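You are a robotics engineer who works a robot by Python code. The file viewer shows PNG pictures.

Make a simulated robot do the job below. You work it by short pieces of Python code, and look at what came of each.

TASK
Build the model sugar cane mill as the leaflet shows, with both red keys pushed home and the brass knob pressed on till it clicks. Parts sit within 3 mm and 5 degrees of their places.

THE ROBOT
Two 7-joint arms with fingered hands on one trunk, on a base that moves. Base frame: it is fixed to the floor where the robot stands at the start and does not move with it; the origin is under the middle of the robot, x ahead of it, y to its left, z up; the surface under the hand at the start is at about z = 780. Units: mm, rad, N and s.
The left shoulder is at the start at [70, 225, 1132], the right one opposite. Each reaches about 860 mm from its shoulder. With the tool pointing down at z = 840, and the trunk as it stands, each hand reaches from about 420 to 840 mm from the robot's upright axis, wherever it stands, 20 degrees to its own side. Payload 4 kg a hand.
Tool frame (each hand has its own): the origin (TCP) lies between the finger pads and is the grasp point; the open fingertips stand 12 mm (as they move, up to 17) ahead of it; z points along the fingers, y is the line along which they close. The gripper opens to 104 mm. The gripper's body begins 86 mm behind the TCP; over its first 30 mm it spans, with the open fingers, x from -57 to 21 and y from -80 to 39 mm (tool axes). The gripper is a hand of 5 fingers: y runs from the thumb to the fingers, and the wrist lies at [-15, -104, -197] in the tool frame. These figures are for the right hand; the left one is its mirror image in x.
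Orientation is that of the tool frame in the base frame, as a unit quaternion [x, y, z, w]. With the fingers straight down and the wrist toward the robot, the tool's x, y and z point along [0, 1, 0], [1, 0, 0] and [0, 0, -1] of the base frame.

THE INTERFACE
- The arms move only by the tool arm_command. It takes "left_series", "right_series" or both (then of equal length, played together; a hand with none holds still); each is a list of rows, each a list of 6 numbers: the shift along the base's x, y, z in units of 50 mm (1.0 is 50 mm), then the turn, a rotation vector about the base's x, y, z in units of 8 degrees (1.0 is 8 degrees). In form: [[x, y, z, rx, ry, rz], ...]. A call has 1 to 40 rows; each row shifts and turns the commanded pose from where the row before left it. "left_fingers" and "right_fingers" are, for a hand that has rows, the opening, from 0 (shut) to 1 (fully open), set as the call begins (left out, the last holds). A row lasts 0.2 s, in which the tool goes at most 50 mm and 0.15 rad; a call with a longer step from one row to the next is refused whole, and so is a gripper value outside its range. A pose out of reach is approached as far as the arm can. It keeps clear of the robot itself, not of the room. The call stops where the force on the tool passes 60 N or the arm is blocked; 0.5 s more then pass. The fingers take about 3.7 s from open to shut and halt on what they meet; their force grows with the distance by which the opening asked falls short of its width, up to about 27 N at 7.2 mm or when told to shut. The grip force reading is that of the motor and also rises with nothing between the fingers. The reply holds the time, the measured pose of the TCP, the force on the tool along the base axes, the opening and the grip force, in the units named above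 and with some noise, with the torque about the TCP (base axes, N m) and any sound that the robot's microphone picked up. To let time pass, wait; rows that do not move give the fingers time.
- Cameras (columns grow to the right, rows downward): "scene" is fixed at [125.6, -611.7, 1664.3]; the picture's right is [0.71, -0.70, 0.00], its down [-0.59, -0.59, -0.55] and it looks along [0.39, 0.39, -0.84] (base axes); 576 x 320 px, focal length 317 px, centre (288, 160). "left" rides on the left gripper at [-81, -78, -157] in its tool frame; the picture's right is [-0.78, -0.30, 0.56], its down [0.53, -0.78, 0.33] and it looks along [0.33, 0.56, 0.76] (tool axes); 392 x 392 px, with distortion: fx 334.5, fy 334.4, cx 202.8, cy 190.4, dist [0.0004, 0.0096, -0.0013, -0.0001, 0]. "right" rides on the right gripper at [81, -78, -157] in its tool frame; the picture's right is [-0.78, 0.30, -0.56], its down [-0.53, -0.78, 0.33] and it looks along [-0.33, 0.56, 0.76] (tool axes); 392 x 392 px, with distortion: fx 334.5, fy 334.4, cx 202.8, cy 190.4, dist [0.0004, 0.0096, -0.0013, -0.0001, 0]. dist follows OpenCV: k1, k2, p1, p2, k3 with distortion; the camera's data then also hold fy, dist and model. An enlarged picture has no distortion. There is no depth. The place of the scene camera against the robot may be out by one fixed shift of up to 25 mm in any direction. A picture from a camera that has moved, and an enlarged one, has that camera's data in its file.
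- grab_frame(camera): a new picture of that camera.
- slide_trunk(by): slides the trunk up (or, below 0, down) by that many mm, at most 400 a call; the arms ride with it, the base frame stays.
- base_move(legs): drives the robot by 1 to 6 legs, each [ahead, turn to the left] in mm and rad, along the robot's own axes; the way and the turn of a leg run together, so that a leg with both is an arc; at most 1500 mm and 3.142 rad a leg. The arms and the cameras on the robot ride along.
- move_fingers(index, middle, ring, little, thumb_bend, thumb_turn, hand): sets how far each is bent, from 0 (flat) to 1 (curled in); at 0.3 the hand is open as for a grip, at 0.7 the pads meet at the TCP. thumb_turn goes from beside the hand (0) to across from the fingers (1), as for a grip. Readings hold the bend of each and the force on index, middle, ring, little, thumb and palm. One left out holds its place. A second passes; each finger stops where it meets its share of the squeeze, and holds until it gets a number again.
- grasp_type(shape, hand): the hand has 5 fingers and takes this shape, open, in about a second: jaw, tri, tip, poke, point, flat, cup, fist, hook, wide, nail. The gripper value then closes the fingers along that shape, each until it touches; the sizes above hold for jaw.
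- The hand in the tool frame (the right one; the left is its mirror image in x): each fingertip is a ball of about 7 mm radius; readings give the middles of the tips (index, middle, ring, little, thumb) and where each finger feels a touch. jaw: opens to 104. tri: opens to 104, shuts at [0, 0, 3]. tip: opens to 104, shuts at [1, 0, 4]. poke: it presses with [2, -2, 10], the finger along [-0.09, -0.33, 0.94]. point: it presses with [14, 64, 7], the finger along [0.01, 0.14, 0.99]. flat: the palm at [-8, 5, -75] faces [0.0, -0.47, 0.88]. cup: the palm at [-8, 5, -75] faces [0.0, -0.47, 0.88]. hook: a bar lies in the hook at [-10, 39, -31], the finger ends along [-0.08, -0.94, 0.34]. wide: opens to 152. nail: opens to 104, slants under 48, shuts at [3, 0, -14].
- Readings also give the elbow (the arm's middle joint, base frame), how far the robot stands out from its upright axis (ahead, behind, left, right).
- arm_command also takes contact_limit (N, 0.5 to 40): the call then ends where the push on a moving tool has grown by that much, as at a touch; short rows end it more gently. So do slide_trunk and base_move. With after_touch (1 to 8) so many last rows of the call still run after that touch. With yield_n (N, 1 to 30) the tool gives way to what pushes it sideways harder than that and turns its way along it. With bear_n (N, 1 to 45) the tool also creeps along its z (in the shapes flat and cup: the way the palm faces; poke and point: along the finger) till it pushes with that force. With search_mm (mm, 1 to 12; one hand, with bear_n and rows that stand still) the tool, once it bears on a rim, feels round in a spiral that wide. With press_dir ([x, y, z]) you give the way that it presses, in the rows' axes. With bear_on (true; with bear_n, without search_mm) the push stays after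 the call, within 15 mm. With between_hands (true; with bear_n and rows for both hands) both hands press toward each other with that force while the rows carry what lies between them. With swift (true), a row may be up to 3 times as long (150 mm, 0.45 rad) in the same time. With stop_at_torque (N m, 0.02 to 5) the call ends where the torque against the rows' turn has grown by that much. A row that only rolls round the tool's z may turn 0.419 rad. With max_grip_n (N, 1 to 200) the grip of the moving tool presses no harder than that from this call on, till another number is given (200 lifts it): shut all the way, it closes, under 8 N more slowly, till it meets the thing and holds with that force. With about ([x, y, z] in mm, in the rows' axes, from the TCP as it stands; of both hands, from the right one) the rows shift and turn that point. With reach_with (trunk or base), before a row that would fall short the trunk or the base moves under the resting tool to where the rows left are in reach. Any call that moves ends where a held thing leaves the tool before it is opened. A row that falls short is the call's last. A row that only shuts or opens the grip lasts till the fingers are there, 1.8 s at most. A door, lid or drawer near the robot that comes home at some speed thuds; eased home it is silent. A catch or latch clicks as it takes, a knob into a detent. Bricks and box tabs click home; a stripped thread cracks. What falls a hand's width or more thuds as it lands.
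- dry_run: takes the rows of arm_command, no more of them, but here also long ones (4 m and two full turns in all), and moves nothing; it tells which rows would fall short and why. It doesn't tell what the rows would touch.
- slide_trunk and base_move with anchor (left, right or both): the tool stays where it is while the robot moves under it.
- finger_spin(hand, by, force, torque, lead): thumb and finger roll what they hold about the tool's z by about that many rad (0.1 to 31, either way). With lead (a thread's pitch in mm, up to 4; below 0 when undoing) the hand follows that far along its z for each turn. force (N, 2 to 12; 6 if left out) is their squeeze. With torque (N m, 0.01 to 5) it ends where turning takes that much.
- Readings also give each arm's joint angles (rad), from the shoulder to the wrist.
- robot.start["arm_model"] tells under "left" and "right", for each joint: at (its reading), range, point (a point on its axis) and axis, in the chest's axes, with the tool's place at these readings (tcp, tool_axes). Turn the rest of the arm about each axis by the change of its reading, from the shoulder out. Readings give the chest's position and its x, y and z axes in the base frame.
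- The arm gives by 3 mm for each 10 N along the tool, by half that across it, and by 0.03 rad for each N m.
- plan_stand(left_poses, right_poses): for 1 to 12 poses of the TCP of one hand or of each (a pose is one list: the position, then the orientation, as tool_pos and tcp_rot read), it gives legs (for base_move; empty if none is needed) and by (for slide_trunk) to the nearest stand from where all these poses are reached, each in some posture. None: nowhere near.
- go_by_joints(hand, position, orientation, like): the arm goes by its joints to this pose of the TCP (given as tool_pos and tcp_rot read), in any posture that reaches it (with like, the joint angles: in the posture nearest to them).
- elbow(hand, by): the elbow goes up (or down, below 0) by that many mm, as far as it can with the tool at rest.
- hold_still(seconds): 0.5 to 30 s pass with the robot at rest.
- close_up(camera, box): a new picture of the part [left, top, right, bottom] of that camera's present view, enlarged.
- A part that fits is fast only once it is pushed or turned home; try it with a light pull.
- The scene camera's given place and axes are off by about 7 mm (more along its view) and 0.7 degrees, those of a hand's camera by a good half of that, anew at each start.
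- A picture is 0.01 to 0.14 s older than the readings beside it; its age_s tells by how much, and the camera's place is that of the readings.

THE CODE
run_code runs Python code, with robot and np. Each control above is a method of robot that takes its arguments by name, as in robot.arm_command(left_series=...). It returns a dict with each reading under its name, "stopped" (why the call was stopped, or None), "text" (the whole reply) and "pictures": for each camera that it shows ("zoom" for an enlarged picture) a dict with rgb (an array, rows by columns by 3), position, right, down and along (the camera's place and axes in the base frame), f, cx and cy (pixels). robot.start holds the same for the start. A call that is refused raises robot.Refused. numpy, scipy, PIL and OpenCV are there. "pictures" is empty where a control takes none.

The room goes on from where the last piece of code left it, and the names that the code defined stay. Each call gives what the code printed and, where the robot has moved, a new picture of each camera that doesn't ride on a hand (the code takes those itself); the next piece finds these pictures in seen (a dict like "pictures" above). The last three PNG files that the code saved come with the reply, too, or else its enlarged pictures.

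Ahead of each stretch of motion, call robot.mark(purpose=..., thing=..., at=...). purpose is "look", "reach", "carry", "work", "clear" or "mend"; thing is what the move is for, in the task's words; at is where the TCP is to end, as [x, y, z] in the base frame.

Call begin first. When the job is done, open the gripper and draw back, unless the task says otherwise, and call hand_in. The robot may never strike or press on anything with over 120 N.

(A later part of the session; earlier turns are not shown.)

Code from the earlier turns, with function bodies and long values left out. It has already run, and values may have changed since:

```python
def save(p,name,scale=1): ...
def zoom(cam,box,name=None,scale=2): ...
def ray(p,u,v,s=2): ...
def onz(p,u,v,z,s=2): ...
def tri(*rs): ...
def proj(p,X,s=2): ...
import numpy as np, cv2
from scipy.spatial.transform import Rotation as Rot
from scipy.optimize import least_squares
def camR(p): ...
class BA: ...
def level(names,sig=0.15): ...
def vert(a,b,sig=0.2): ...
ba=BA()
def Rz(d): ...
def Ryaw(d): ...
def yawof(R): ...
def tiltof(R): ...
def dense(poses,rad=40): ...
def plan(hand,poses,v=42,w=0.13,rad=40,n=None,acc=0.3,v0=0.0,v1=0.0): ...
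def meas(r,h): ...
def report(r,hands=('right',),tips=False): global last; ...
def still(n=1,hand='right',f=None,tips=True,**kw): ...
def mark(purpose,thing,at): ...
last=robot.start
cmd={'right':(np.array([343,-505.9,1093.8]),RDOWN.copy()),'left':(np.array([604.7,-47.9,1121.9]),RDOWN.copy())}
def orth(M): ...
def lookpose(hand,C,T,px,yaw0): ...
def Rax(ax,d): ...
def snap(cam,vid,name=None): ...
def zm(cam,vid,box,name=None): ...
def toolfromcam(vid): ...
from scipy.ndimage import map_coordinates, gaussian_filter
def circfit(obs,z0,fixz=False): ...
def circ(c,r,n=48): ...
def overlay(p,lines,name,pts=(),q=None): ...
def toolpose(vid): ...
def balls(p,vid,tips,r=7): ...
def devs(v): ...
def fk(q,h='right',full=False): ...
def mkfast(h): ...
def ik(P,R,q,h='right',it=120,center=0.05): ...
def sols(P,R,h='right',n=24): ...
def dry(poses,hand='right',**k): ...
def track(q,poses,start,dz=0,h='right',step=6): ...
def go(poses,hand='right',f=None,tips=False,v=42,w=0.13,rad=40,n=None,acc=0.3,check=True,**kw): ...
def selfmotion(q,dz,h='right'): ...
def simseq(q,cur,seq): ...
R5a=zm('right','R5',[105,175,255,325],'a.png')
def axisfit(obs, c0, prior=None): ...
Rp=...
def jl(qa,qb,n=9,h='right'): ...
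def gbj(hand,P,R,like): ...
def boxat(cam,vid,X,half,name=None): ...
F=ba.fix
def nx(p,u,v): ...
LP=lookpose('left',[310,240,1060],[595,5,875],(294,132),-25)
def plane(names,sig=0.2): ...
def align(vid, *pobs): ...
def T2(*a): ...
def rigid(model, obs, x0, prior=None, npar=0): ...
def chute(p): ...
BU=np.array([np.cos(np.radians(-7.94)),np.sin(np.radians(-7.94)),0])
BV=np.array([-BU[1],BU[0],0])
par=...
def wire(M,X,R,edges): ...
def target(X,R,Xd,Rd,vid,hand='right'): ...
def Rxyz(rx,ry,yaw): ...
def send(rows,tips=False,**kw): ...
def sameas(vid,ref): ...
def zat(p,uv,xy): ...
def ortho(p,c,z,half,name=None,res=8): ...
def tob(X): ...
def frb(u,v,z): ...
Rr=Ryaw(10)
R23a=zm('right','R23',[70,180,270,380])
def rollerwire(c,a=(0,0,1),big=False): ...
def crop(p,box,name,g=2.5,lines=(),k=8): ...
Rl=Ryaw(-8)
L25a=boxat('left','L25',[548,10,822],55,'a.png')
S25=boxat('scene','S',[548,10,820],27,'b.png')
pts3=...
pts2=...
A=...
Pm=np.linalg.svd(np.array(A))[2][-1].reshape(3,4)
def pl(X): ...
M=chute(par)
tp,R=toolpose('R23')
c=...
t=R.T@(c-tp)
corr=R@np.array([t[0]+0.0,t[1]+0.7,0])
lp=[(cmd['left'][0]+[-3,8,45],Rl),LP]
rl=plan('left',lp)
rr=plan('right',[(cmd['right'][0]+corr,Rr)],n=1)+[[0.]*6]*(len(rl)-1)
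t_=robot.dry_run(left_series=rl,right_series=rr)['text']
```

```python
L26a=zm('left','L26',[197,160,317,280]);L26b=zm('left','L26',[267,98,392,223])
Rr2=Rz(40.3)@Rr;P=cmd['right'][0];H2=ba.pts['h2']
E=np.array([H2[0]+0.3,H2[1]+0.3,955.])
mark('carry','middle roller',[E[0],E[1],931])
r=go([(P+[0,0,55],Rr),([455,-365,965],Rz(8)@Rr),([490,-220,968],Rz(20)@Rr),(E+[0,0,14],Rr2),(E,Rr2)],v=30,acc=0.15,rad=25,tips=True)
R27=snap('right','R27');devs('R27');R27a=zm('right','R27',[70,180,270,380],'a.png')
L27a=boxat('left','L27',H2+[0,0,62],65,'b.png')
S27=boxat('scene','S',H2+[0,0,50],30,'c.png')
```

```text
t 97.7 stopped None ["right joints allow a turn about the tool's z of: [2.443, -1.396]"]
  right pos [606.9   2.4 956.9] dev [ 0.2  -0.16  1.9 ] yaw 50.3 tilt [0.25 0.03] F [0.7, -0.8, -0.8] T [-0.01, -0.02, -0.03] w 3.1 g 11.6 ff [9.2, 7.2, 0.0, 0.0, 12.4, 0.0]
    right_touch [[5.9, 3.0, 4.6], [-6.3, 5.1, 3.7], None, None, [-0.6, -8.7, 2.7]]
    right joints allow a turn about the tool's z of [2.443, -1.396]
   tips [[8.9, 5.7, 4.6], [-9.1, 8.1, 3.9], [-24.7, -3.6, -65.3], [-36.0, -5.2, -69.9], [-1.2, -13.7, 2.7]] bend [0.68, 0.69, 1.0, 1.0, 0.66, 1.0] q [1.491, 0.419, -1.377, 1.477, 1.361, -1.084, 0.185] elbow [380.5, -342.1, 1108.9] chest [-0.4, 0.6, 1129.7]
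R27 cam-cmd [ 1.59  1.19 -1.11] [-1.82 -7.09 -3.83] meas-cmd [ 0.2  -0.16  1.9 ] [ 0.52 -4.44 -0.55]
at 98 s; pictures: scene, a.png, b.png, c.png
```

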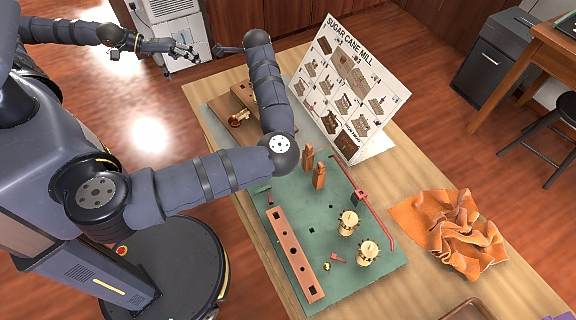

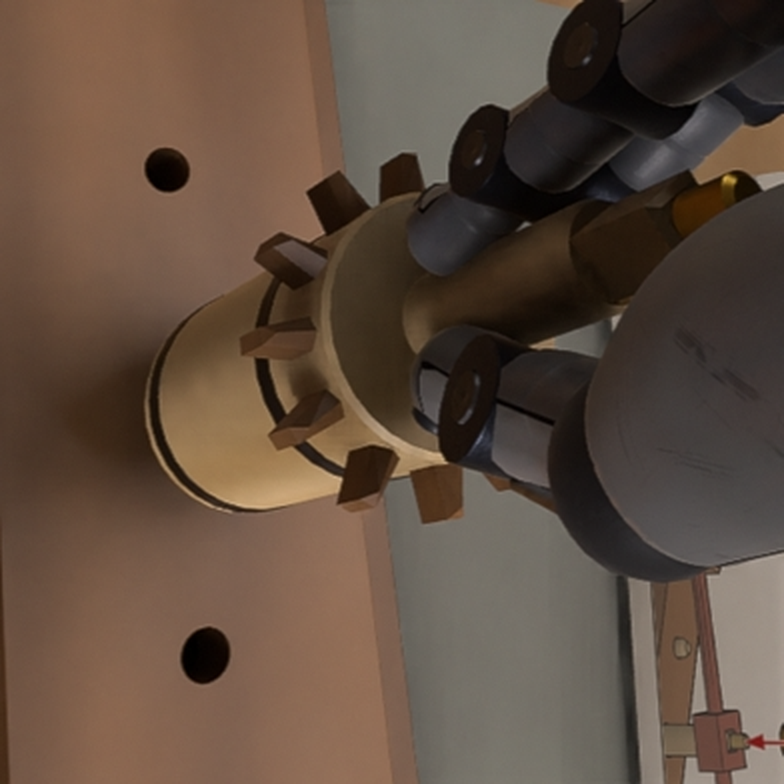

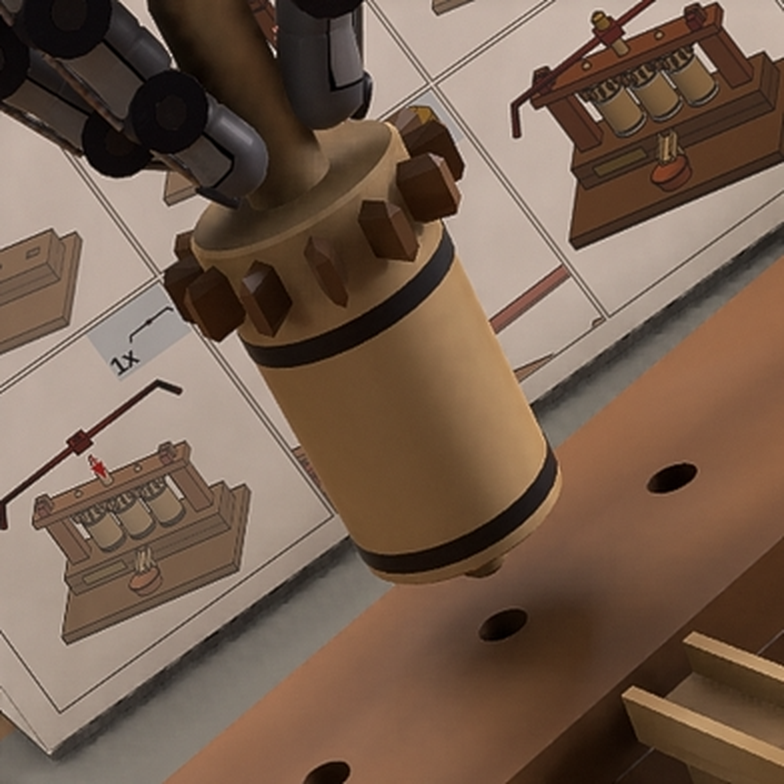

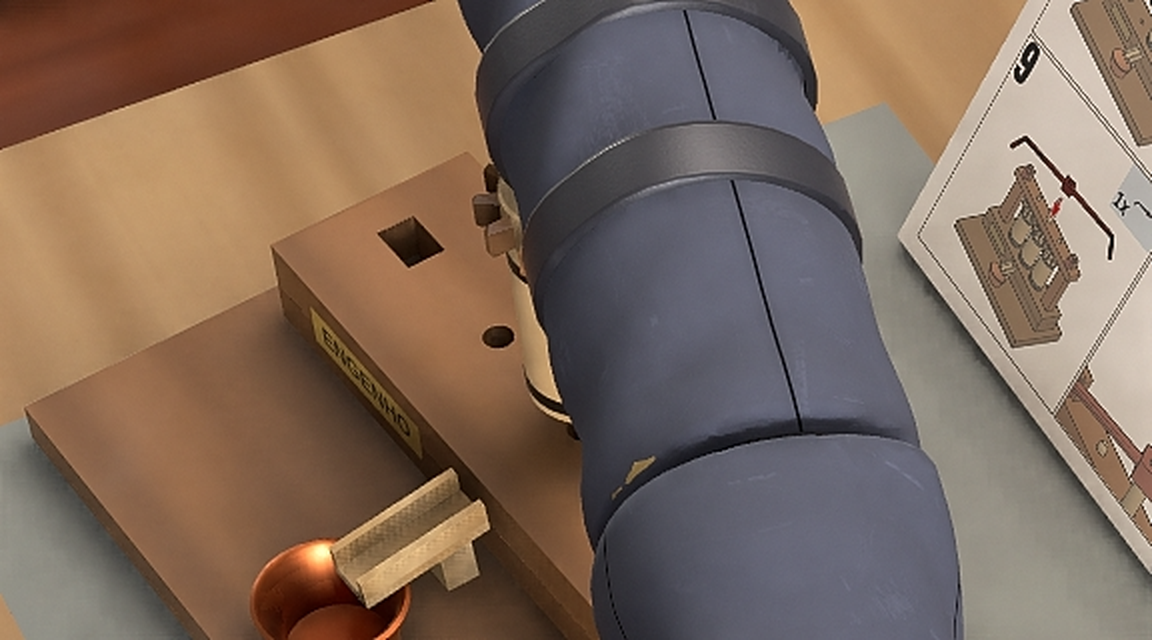

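```python
def samp(p,X):
    uv=proj(F(p),X.reshape(-1,3),1)-.5;g=p['rgb'].astype(float).mean(2)
    return map_coordinates(g,[uv[:,1],uv[:,0]],order=1,cval=np.nan).reshape(X.shape[:-1])
def holepx(p,name,r0=5.45,guess=None):
    c=ba.pts[name].copy()
    if guess is not None:c=onz(F(p),*guess,c[2])
    for it in range(3):
        t=np.linspace(0,2*np.pi,36,endpoint=False);s=np.arange(r0-3,r0+3,.05);D=np.stack([np.cos(t),np.sin(t),0*t],1)
        I=samp(p,c+D[:,None]*s[None,:,None]);G=np.nan_to_num(np.gradient(gaussian_filter(I,(0,3)),axis=1));E=c+D*s[G.argmax(1)][:,None]
        so=least_squares(lambda x:np.linalg.norm(E[:,:2]-x[:2],axis=1)-x[2],[c[0],c[1],r0],loss='cauchy',f_scale=.15);c[:2]=so.x[:2]
    uv=proj(F(p),c);print('  ',name,uv,'r %.2f'%so.x[2],'inl',(np.abs(so.fun)<.25).sum());return uv
RB=dict(h=[2.0,6.0,53.,57.],r=22.0)
def frame(a):
    e1=np.cross([0,1,0],a);e1/=np.linalg.norm(e1);return e1,np.cross(a,e1)
def rollerfit(pics,c0,free=False,names=('a.png','b.png'),a0=(0,0)):
    x=np.r_[c0,a0,RB['h'],RB['r']]
    for W in (9,5,3,2):
        a=np.r_[x[3:5],1];a/=np.linalg.norm(a);e1,e2=frame(a);obs=[];rays=[]
        for p in pics:
            d=F(p)['position']-x[:3];t0=np.arctan2(d@e2,d@e1)
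            for t in t0+np.radians(np.linspace(-72,72,37)):
                n=e1*np.cos(t)+e2*np.sin(t)
                for b in (0,2):
                    hm=(x[5+b]+x[6+b])/2;hw=(x[6+b]-x[5+b])/2;s=np.arange(-W-hw-2,W+hw+2,.1)+hm;X=x[:3]+n*x[9]+s[:,None]*a;I=samp(p,X)
                    if np.isnan(I).any():continue
                    I=gaussian_filter(I,2);Lg=np.log(I+8);k=int(round(hw*10));m=k+12;idx=np.arange(m,len(s)-m)
                    sc=np.minimum(Lg[idx-m],Lg[idx+m])-np.maximum(Lg[idx-k//2],Lg[idx+k//2]);j=idx[sc.argmax()]
                    if sc.max()<0.5:continue
                    G=np.gradient(I);lo=max(j-k-14,0);j0=lo+G[lo:j].argmin();j1=j+G[j:j+k+14].argmax()
                    if abs((j1-j0)*.1-2*hw)>1.2:continue
                    for bb,jj in((b,j0),(b+1,j1)):
                        uv=proj(F(p),X[jj]);obs.append((p,bb,uv));o,dd=ray(F(p),*uv);rays.append(np.r_[o,dd,bb])
        Ry=np.array(rays);O,D,Bi=Ry[:,:3],Ry[:,3:6],Ry[:,6].astype(int)
        def res(y):
            a=np.r_[y[3:5],1];a/=np.linalg.norm(a);c=y[:3]+y[5:9][Bi][:,None]*a;X=O+D*(((c-O)@a)/(D@a))[:,None];e=X-c;ne=np.linalg.norm(e,axis=1);e/=ne[:,None]
            m=np.cross(np.cross(a,e),D);m/=np.linalg.norm(m,axis=1)[:,None]
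            w=np.array([30,.05,.05,.05,.05]) if free else 30
            return np.r_[(ne-y[9])*np.abs((m*e).sum(1)),np.tile((y[5:]-np.r_[RB['h'],RB['r']])*w,20)]
        so=least_squares(res,x,loss='soft_l1' if W>4 else 'cauchy',f_scale=.2,x_scale=[1,1,1,.02,.02,1,1,1,1,1]);x=so.x
    a=np.r_[x[3:5],1];a/=np.linalg.norm(a);e1,e2=frame(a);f=so.fun[:len(O)]
    print('bottom',x[:3],'tilt',np.degrees(x[3:5]),'h,r',x[5:],'n',[[sum(1 for o,e in zip(obs,f) if o[0] is p and o[1]//2==b and abs(e)<.3) for b in(0,1)] for p in pics],'med %.2f'%np.median(np.abs(f)))
    t=np.linspace(0,2*np.pi,61)
    for p,nm in zip(pics,names):overlay(p,[x[:3]+a*h+x[9]*(np.outer(np.cos(t),e1)+np.outer(np.sin(t),e2)) for h in x[5:9]],nm)
    if free:RB.update(h=list(x[5:9]),r=x[9])
    return x[:3],a
align('L26',(L26a,{k:holepx(L26a,k) for k in('h1',)}),(L26b,{k:holepx(L26b,k) for k in('h2','h3')}))
sameas('L27','L26')
align('L27',(L27a,dict(h2=holepx(L27a,'h2'),h3=holepx(L27a,'h3'),leaf_bl=(52,753))))
align('R27',(R27a,dict(h1=holepx(R27a,'h1',guess=(167,170)),h3=holepx(R27a,'h3',guess=(205,655)))))
c,a=axisfit([(L27a,None,21.6,[(270,390),(345,535),(467,280),(537,427)]),(L27a,6,22,[(420,556),(470,534),(520,496)]),(R27a,4,22,[(154,405),(172,465),(215,502),(175,335)]),(R27a,None,21.6,[(230,289),(300,502)]),(R27a,None,7.7,[(540,225),(560,335)])],[606,2,854])
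c,a=rollerfit([R27a,L27a],c,free=True,a0=a[:2])
```

```text
h1 [463.67 178.65] r 5.41 inl 35
   h2 [190.43 400.39] r 5.38 inl 32
   h3 [366.09 248.14] r 5.37 inl 33
L26 dv [-0.14  0.18 -0.55  0.65  1.29  0.57] px res [ 0.24  0.09  0.1   0.19 -0.3  -0.14]
   h2 [502.94 625.09] r 5.33 inl 31
   h3 [671.94 478.48] r 5.32 inl 34
L27 dv [-0.56  0.57 -0.76  2.25  0.64  0.11] px res [ 0.2   0.68  0.26 -0.08 -0.5  -0.39]
   h1 [167.5  169.87] r 5.33 inl 36
   h3 [205.93 655.39] r 5.33 inl 36
R27 dv [-0.29 -0.39  0.17 -1.08  0.45  0.76] px res [-0.58 -0.15  0.52  0.24]
c [609.5   -1.72 856.26] +- [0.16 0.12 0.17] tilt deg [-0.57  2.2 ] +- [0.35 0.11] maxres 0.48
bottom [608.89  -1.94 855.48] tilt [-0.25  2.36] h,r [ 2.    7.17 53.93 59.07 21.56] n [[51, 30], [72, 74]] med 0.05
at 98 s; pictures: a.png, b.png
```

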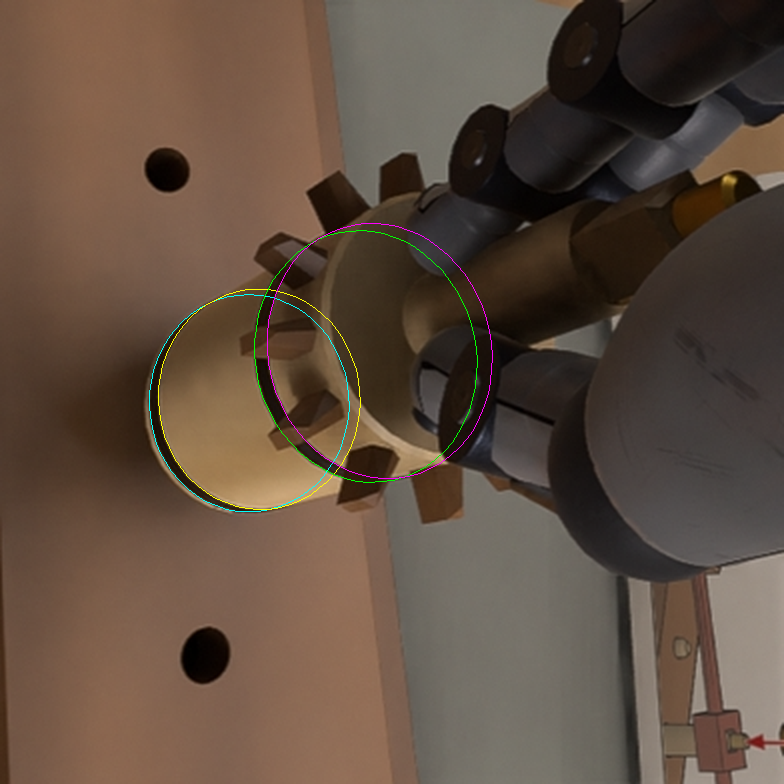

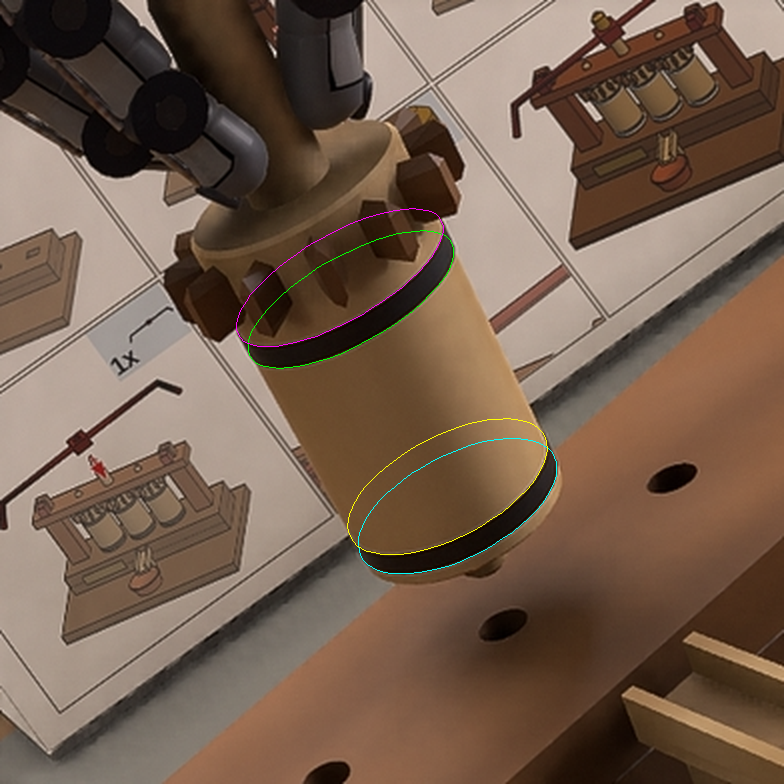

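```python
def cylhit(p,uv,c,a,r_):
    o,d=ray(F(p),*uv);e1,e2=frame(a);B=np.array([e1,e2]);o2=B@(o-c);d2=B@d;A_=d2@d2;b=o2@d2;t=(-b-np.sqrt(max(b*b-A_*(o2@o2-r_**2),0)))/A_;X=o2+t*d2
    return round(float(np.degrees(np.arctan2(X[1],X[0]))),1),round(float((o+t*d-c)@a),1)
print([cylhit(L27a,uv,c,a,29.6) for uv in[(329,272),(260,302),(397,236)]],[cylhit(R27a,uv,c,a,29.6) for uv in[(254,340),(285,429)]])
print('pin',zat(L27a,(484,570),c-16*a),'foot',cylhit(L27a,(480,558),c,a,21.5))
def Raxis(a):
    ax=np.cross([0,0,1.],a);return Rot.from_rotvec(ax/max(np.linalg.norm(ax),1e-9)*np.arccos(a[2])).as_matrix()
Tg=target(c,Raxis(a),H2+[0,0,20.5],np.eye(3),'R27');print(Tg[0])
r=go([Tg],v=5,w=0.03)
def lookroller(k,Hc,zb,holes,box=[70,180,270,380]):
    global Rp,Lp
    snap('right','R%d'%k);Rp=zm('right','R%d'%k,box);Lp=boxat('left','L%d'%k,Hc+[0,0,45],65);sameas('L%d'%k,'L26')
    align('R%d'%k,(Rp,{n:holepx(Rp,n) for n in holes[0]}));align('L%d'%k,(Lp,{n:holepx(Lp,n) for n in holes[1]}))
    c,a=rollerfit([Rp,Lp],Hc+[0,0,zb]);print('offset of pin tip',c-16*a-Hc);return c,a
c,a=lookroller(28,H2,20.5,[('h1','h3'),('h1','h3')])
```

```text
[(140.7, 72.9), (114.3, 73.0), (166.8, 71.5)] [(169.8, 72.6), (-163.2, 73.8)]
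pin (np.float64(840.2082695481436), np.float64(0.8784530274700403)) foot (141.2, 0.8)
[604.63   2.71 948.92]
t 98.9 stopped None ["right joints allow a turn about the tool's z of: [2.618, -1.396]"]
  right pos [604.7   3.4 949.6] dev [0.07 0.69 0.68] yaw 50.2 tilt [0.12 2.03] F [0.4, 0.2, -0.9] T [0.01, 0.04, 0.03] w 3.1 g 12.2 ff [9.4, 7.1, 0.0, 0.0, 12.5, 0.0]
    right_touch [[6.0, 3.1, 4.6], [-5.6, 5.2, 4.4], None, None, [0.5, -8.7, 2.7]]
    right joints allow a turn about the tool's z of [2.618, -1.396]
   h1 [189.76 179.07] r 5.34 inl 36
   h3 [237.6  669.45] r 5.36 inl 36
R28 dv [ 0.39 -0.21 -0.15 -0.69 -0.54  0.48] px res [-0.27  0.33  0.33 -0.23]
   h1 [295.7  706.16] r 5.37 inl 36
   h3 [641.51 406.32] r 5.31 inl 33
L28 dv [-0.37  0.68 -0.69  1.42  1.91  0.79] px res [-0.08  0.56  0.1  -0.26]
bottom [606.16   0.8  849.5 ] tilt [0.15 0.53] h,r [ 2.    7.17 53.93 59.07 21.56] n [[50, 30], [74, 74]] med 0.06
offset of pin tip [-0.29 -1.62  4.74]
at 99 s; pictures: scene, a.png, b.png
```

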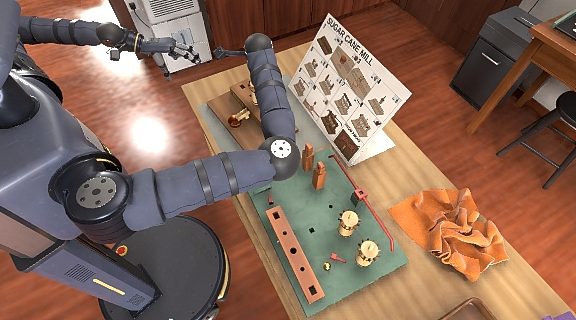

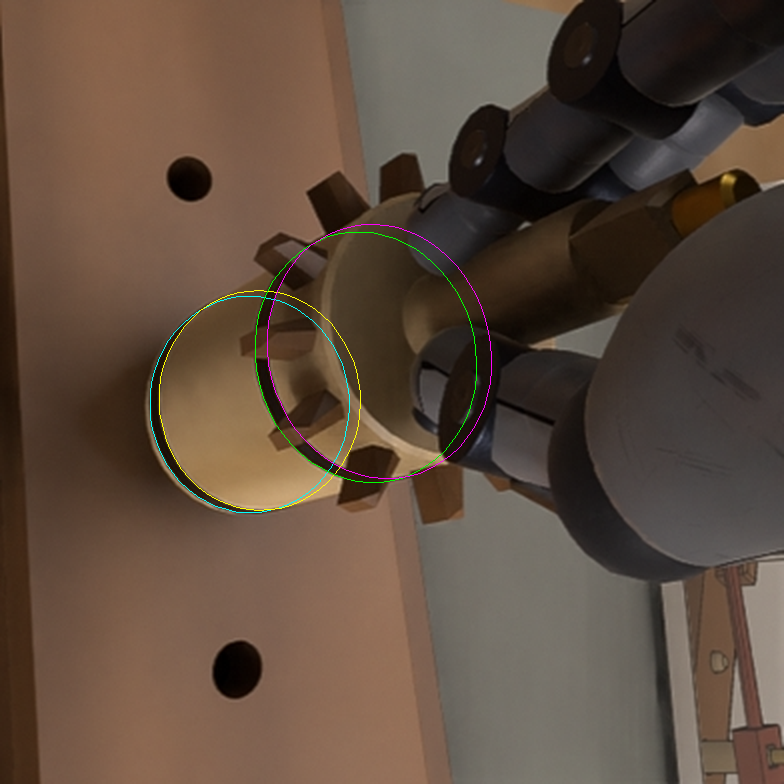

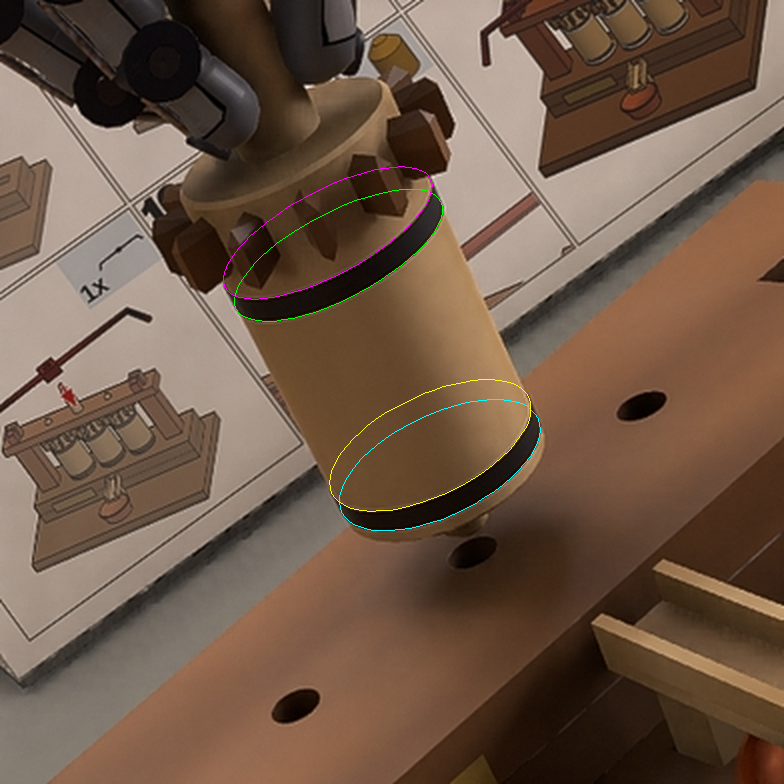

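```python
Tg=target(c,Raxis(a),H2+[0,0,17.5],Rz(1.5),'R28')
mark('work','middle roller',Tg[0]+[0,0,-16])
r=go([Tg,(Tg[0]+[0,0,-20],Tg[1])],v=2.5,w=0.015,rad=1,contact_limit=6,tips=True)
c,a=lookroller(29,H2,17.5+cmd['right'][0][2]-Tg[0][2],[('h1','h3'),('h1',)])
```

```text
(planned end [604.58   3.24 925.7 ] got [604.58   3.24 929.79] )
t 102.3 stopped stopped in row 13 (right hand): the force on the tool changed by as much as was asked; the commanded pose now lies on the row's line, as far along as the tool got ["right joints allow a turn about the tool's z of: [2.618, -1.396]", "stopped in row 13 (right hand): the force on the tool changed by as much as was asked; the commanded pose now lies on the row's line, as far along as the tool got"]
  right pos [605.    3.7 930.9] dev [0.42 0.46 1.11] yaw 51.5 tilt [0.22 2.71] F [-0.9, -0.2, 0.8] T [0.03, 0.01, 0.02] w 2.7 g 11.5 ff [7.9, 6.6, 0.1, 0.0, 11.9, 0.0]
    right_touch [[6.3, 2.4, 4.8], [-5.8, 5.0, 4.2], None, None, [-0.3, -9.3, 3.9]]
    right joints allow a turn about the tool's z of [2.618, -1.396]
   tips [[10.2, 4.6, 5.7], [-9.2, 8.2, 4.0], [-24.7, -3.6, -65.3], [-36.0, -5.2, -69.9], [-1.2, -13.7, 2.7]] bend [0.69, 0.69, 1.0, 1.0, 0.66, 1.0] q [1.422, 0.443, -1.367, 1.491, 1.358, -1.018, 0.147] elbow [373.5, -349.2, 1083.9] chest [-0.7, 0.5, 1129.6]
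   h1 [226.09 164.86] r 5.34 inl 36
   h3 [272.29 682.09] r 5.37 inl 36
R29 dv [ 0.08 -0.47 -0.08 -1.23 -0.02  0.6 ] px res [-0.47  0.19  0.45 -0.04]
   h1 [294.25 706.57] r 5.35 inl 35
L29 dv [-0.27  0.51 -0.76  1.62  1.84  0.67] px res [0.05 0.28]
bottom [606.23   2.78 830.94] tilt [-0.27 -0.28] h,r [ 2.    7.17 53.93 59.07 21.56] n [[54, 32], [74, 74]] med 0.05
offset of pin tip [ -0.09   0.6  -13.82]
at 102 s; pictures: scene, a.png, b.png
```

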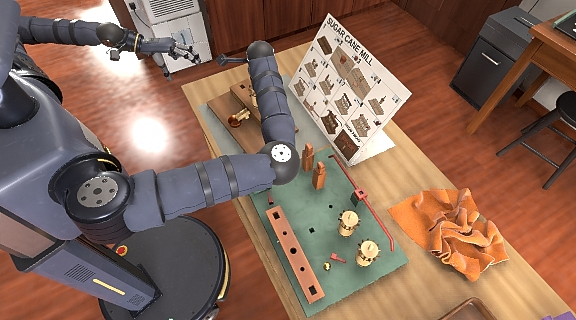

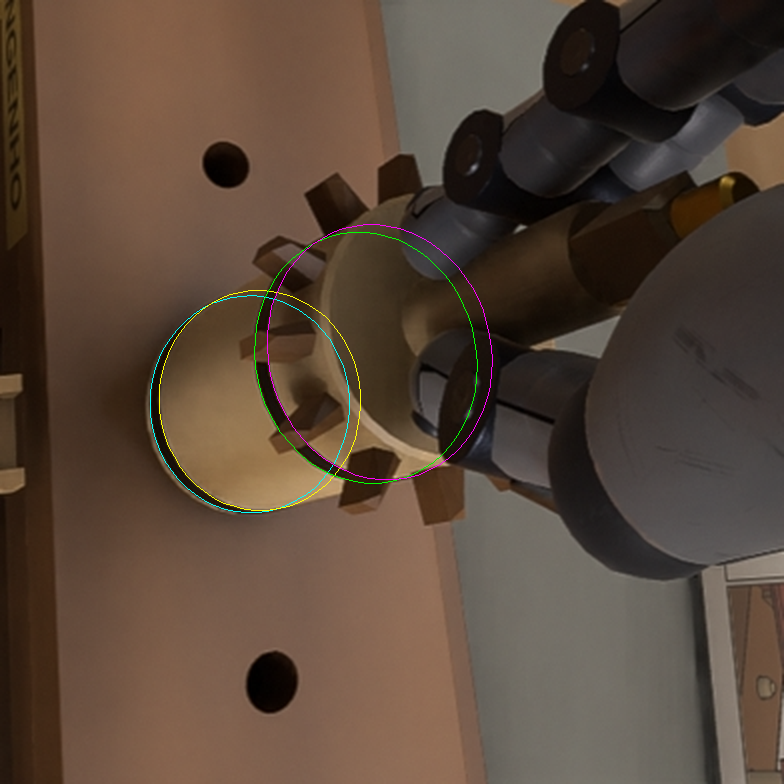

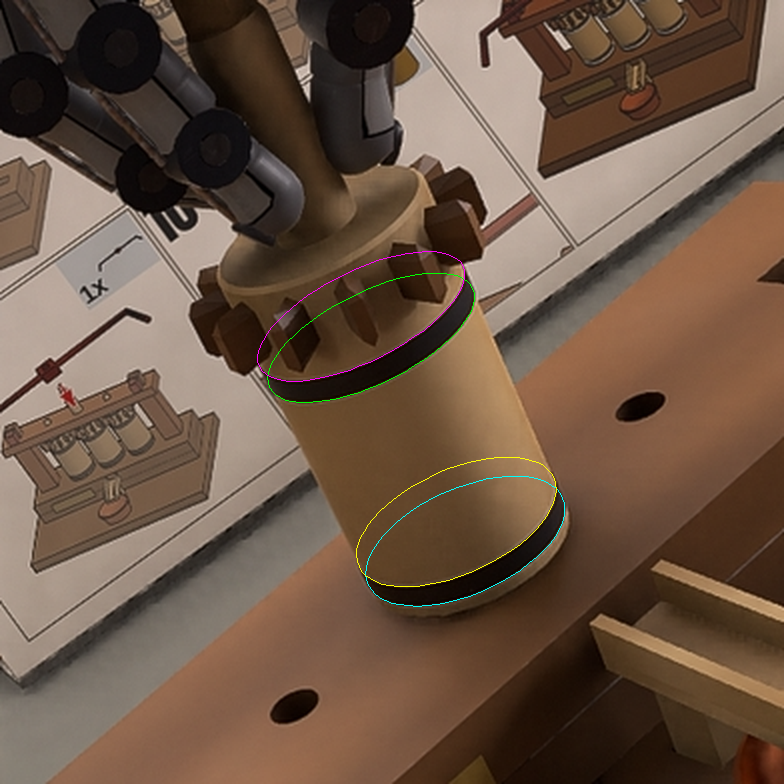

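```python
P,R=cmd['right']
mark('clear','middle roller',P+[0,0,75])
r=still(1,f=36,tips=False)
Rs=Ryaw(4.2);bias=np.array([0.3,0.2,0.0])
G=np.array([480.2,-505.1,873.5])-Rs@np.array([-4.2,-0.5,0])
mark('reach','side roller',G)
r=go([(P+[0,0,90],R),([520,-300,985],Ryaw(20)),([G[0],G[1],950],Rs),(G-bias,Rs)],rad=22,tips=True,f=80)
R30=snap('right','R30');devs('R30');R30a=zm('right','R30',[90,170,280,360])
overlay(R30a,rollerwire([480.2,-505.1,880])+balls(R30a,'R30',[last['right_fingertips'][i] for i in (0,1,4)]),'a.png')
L30a=boxat('left','L30',H2+[0,0,75],80,'b.png');sameas('L30','L29');S30=boxat('scene','S',H2+[0,0,70],30,'c.png')
```

```text
t 104.0 stopped None ["right joints allow a turn about the tool's z of: [2.618, -1.396]"]
  right pos [605.1   3.6 930.5] dev [0.52 0.36 0.71] yaw 51.5 tilt [0.22 2.71] F [1.0, 0.7, -0.5] T [0.0, 0.0, 0.02] w 34.0 g 0.1 ff [0.0, 0.1, 0.0, 0.1, 0.1, 0.0]
    right_mean force [0.02, -0.1, 0.27]
    right joints allow a turn about the tool's z of [2.618, -1.396]
t 108.5 stopped None ["right joints allow a turn about the tool's z of: [2.793, -2.967]"]
  right pos [ 479.9 -500.5  874.5] dev [-0.19  0.57  1.  ] yaw 4.3 tilt [ 0.02 -0.49] F [0.6, -0.4, 0.4] T [-0.03, -0.03, 0.02] w 78.1 g 0.1 ff [0.0, 0.1, 0.1, 0.1, 0.0, 0.0]
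    right joints allow a turn about the tool's z of [2.793, -2.967]
   tips [[9.4, 46.6, 4.1], [-8.9, 46.8, 4.0], [-25.0, -6.8, -55.3], [-36.5, -8.2, -62.4], [0.3, -47.6, 3.1]] bend [0.39, 0.4, 0.95, 0.96, 0.41, 0.99] q [1.192, 1.625, -1.386, 1.796, 1.449, -0.737, 0.148] elbow [71.6, -554.9, 1129.3] chest [-0.5, 0.4, 1130.2]
R30 cam-cmd [-0.44  0.16 -0.65] [-7.27  1.16 -1.24] meas-cmd [-0.19  0.57  1.  ] [-8.48 -0.31  1.68]
at 108 s; pictures: scene, a.png, b.png, c.png
```

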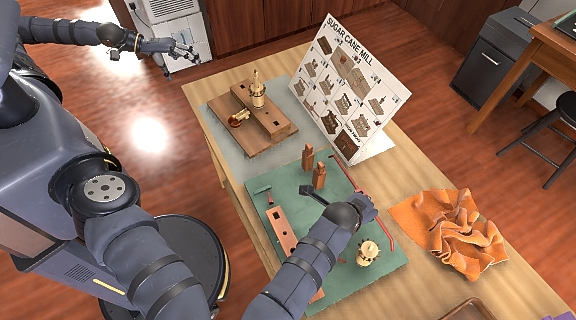

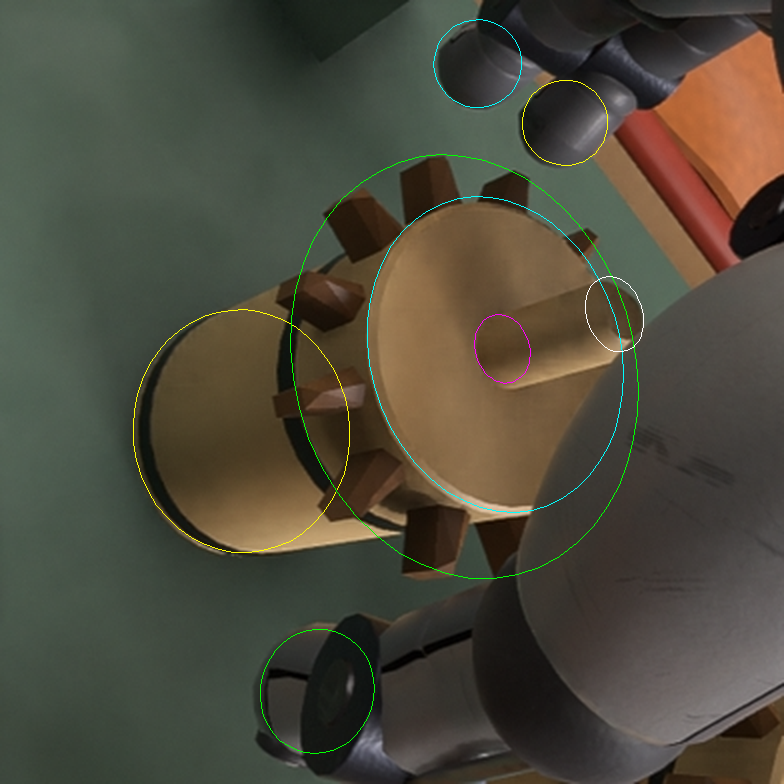

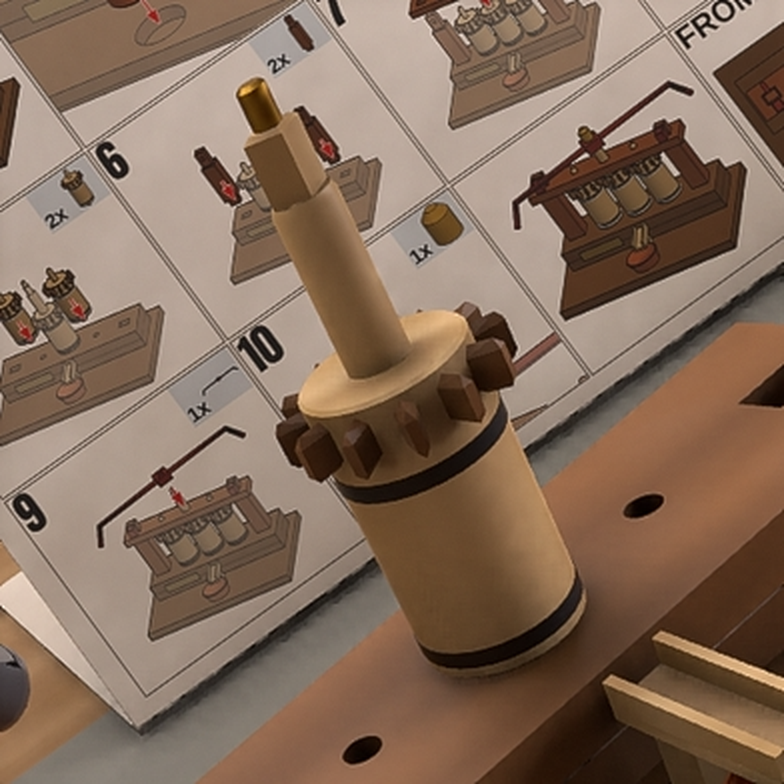

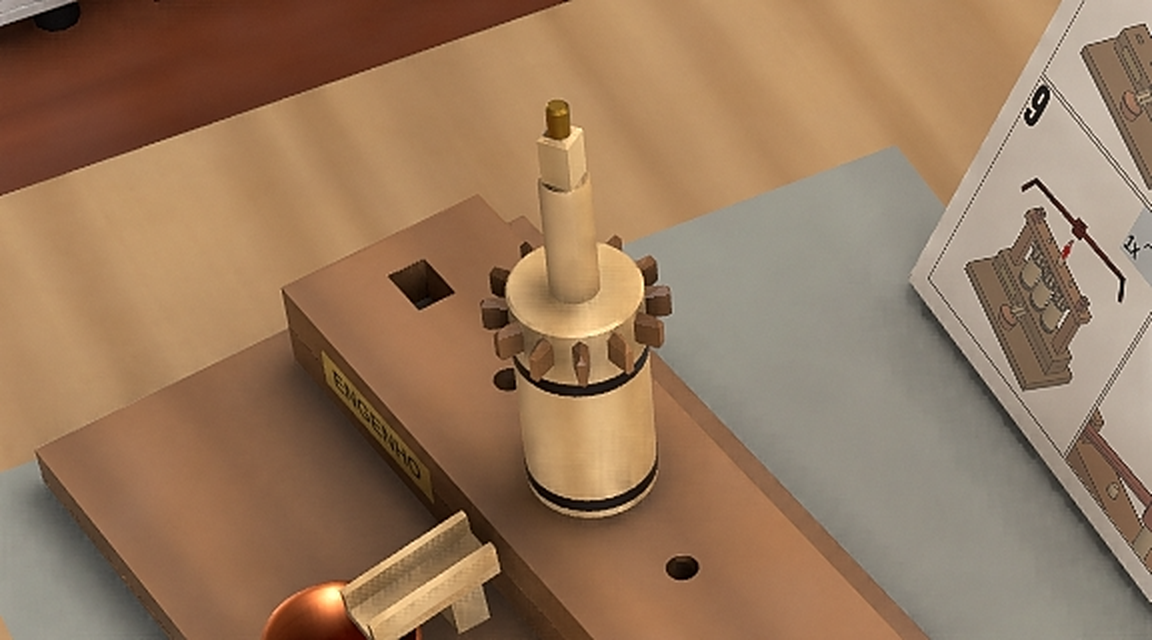

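```python
align('L30',(L30a,{n:holepx(L30a,n) for n in('h1','h3')}))
cC,aC=rollerfit([L30a,S30],H2+[0,0,2],names=())
print([cylhit(L30a,uv,cC,aC,29.6) for uv in[(413,432),(355,452),(473,399)]],[cylhit(S30,uv,cC,aC,29.6) for uv in[(584,366),(535,364),(630,356)]])
tp,R=toolpose('R30');print(R.T@(np.array([480.0,-505.5,871.3])-tp))
r=still(1,f=0,max_grip_n=12)
R31=snap('right','R31');devs('R31');R31a=zm('right','R31',[90,170,280,360],'a.png')
```

```text
h1 [362.4 750. ] r 5.33 inl 31
   h3 [643.68 506.02] r 5.29 inl 34
L30 dv [-0.3   0.53 -0.71  1.45  1.82  0.66] px res [ 0.03  0.45  0.03 -0.11]
bottom [606.13   2.64 830.79] tilt [0.13 0.04] h,r [ 2.    7.17 53.93 59.07 21.56] n [[73, 74], [66, 59]] med 0.08
[(141.7, 72.6), (114.8, 73.3), (171.4, 71.5)] [(-126.6, 75.0), (-156.7, 73.8), (-97.5, 73.8)]
[-4.59  0.03  1.59]
t 110.6 stopped None ["right joints allow a turn about the tool's z of: [2.793, -2.967]"]
  right pos [ 480.4 -501.7  875.8] dev [ 0.31 -0.63  2.3 ] yaw 4.1 tilt [ 0.02 -0.49] F [0.2, 0.8, 0.7] T [0.0, -0.04, -0.02] w 40.1 g 11.9 ff [6.3, 6.7, 0.0, 0.1, 14.6, 0.0]
    right_mean force [0.06, 0.13, -0.01]
    right_touch [[11.2, 21.1, 4.4], [-10.2, 25.3, 3.9], None, None, [1.3, -26.2, 3.5]]
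    right joints allow a turn about the tool's z of [2.793, -2.967]
   tips [[7.7, 25.0, 4.6], [-7.3, 26.7, 3.9], [-25.7, -7.1, -61.9], [-35.7, -6.9, -66.2], [-0.2, -28.3, 3.0]] bend [0.56, 0.55, 0.99, 1.0, 0.54, 1.0] q [1.192, 1.625, -1.386, 1.794, 1.45, -0.737, 0.147] elbow [71.6, -554.9, 1129.3] chest [-0.5, 0.3, 1130.2]
R31 cam-cmd [-0.48 -0.03  1.14] [-7.54 -0.79 -1.85] meas-cmd [ 0.31 -0.63  2.3 ] [-8.48 -0.31 -1.15]
at 111 s; pictures: scene, a.png
```

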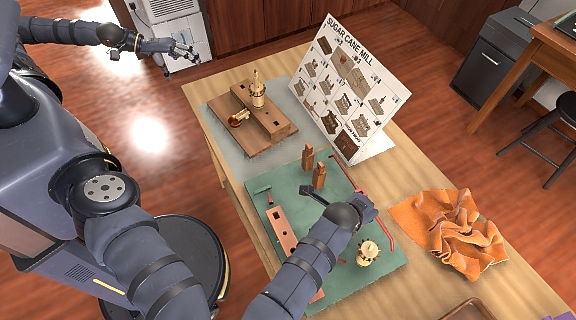

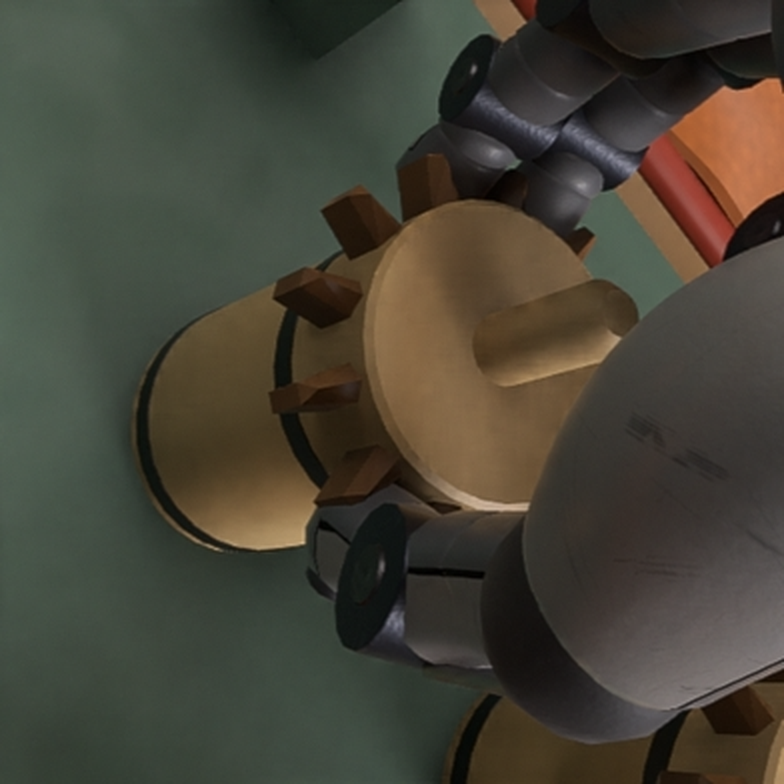

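```python
Rs2=Ryaw(30.1);P=cmd['right'][0];H1=ba.pts['h1'];H3=ba.pts['h3']
off=-Rs2@np.array([-4.4,0,0])
def frz(u,v,z):X=frb(u,v,0);X[2]=z;return X
mark('carry','side roller',frz(0,52,903)+off)
r=go([(P+[0,0,55],Rs),([440,-390,936],Ryaw(10)),([470,-200,936],Ryaw(20)),(frz(-88,0,936),Rs2),(frz(-55,80,934),Rs2),(frz(-3,66,928)+off,Rs2),(frz(0,57,922.5)+off,Rs2)],v=30,acc=0.15,rad=25,tips=True)
def lookroller(k,Hc,zb,holes,box=[70,180,270,380],c0=None):
    global Rp,Lp,Rq
    snap('right','R%d'%k,'c.png');Rp=zm('right','R%d'%k,box);Lp=boxat('left','L%d'%k,Hc+[0,0,50],72);sameas('L%d'%k,'L30')
    for cam,vid,hs in(('right','R%d'%k,holes[0]),('left','L%d'%k,holes[1])):
        ob=[]
        for n in hs:
            q=boxat(cam,vid,ba.pts[n],35);ob.append((q,{n:(holepx(q,n) if n[0]=='h' else rectpx(q,n))}))
        if ob:align(vid,*ob)
    c,a=rollerfit([Rp,Lp],(Hc if c0 is None else c0)+[0,0,zb]);print('offset of pin tip',c-16*a-Hc);return c,a
for s_ in 'LR':ba.pts['r'+s_]=np.mean([ba.pts['r%s_%s'%(s_,k)] for k in('bl','br','fl','fr')],0)
def rectpx(p,name,hu=7.4,hv=10.3):
    c=ba.pts[name].copy()
    for it in range(3):
        e=[]
        for n,t,h,l in((BU,BV,hu,hv),(-BU,BV,hu,hv),(BV,BU,hv,hu),(-BV,BU,hv,hu)):
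            s=np.arange(h-3.5,h+3.5,.05);I=samp(p,c+s[None,:,None]*n+np.linspace(-l+3,l-3,12)[:,None,None]*t).mean(0);e.append(s[np.nan_to_num(np.gradient(gaussian_filter(I,3))).argmax()])
        c=c+BU*(e[0]-e[1])/2+BV*(e[2]-e[3])/2
    uv=proj(F(p),c);print('  ',name,uv,'size %.1f %.1f'%(e[0]+e[1],e[2]+e[3]));return uv
c,a=lookroller(32,H1,21,[('rL',),('rL','h3')],c0=frb(0,57,0))
```

```text
t 117.1 stopped None ["right joints allow a turn about the tool's z of: [1.571, -1.396]"]
  right pos [613.3  62.6 923.2] dev [1.23 0.08 0.7 ] yaw 29.9 tilt [ 0.2  -0.11] F [0.1, -0.4, -0.8] T [0.02, -0.01, -0.01] w 38.9 g 12.3 ff [8.0, 7.5, 0.1, 0.0, 14.2, 0.1]
    right_touch [[11.3, 23.2, 3.4], [-12.1, 25.4, 3.7], None, None, [0.6, -26.2, 3.2]]
    right joints allow a turn about the tool's z of [1.571, -1.396]
   tips [[8.3, 26.5, 4.3], [-8.6, 27.6, 3.6], [-25.5, -4.4, -66.1], [-36.7, -4.7, -70.8], [-0.1, -27.6, 2.9]] bend [0.55, 0.54, 1.0, 1.0, 0.54, 1.0] q [1.436, 0.223, -1.407, 1.424, 1.005, -1.178, 0.721] elbow [390.2, -279.5, 1087.7] chest [-0.5, 0.4, 1130.1]
   rL [378.92 385.19] size 15.0 20.9
R32 dv [ 0.26 -0.37  0.1  -0.58 -0.48 -0.29] px res [0.04 0.02]
   rL [390.86 391.06] size 14.8 20.8
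   h3 [396.3  385.75] r 5.36 inl 36
L32 dv [-0.41  0.58 -0.7   1.07  2.02  0.85] px res [ 0.03  0.22  0.   -0.07]
bottom [614.56  60.01 848.87] tilt [ 0.74 -0.56] h,r [ 2.    7.17 53.93 59.07 21.56] n [[54, 26], [71, 54]] med 0.06
offset of pin tip [0.69 6.42 4.09]
at 117 s; pictures: scene, c.png, a.png, b.png
```

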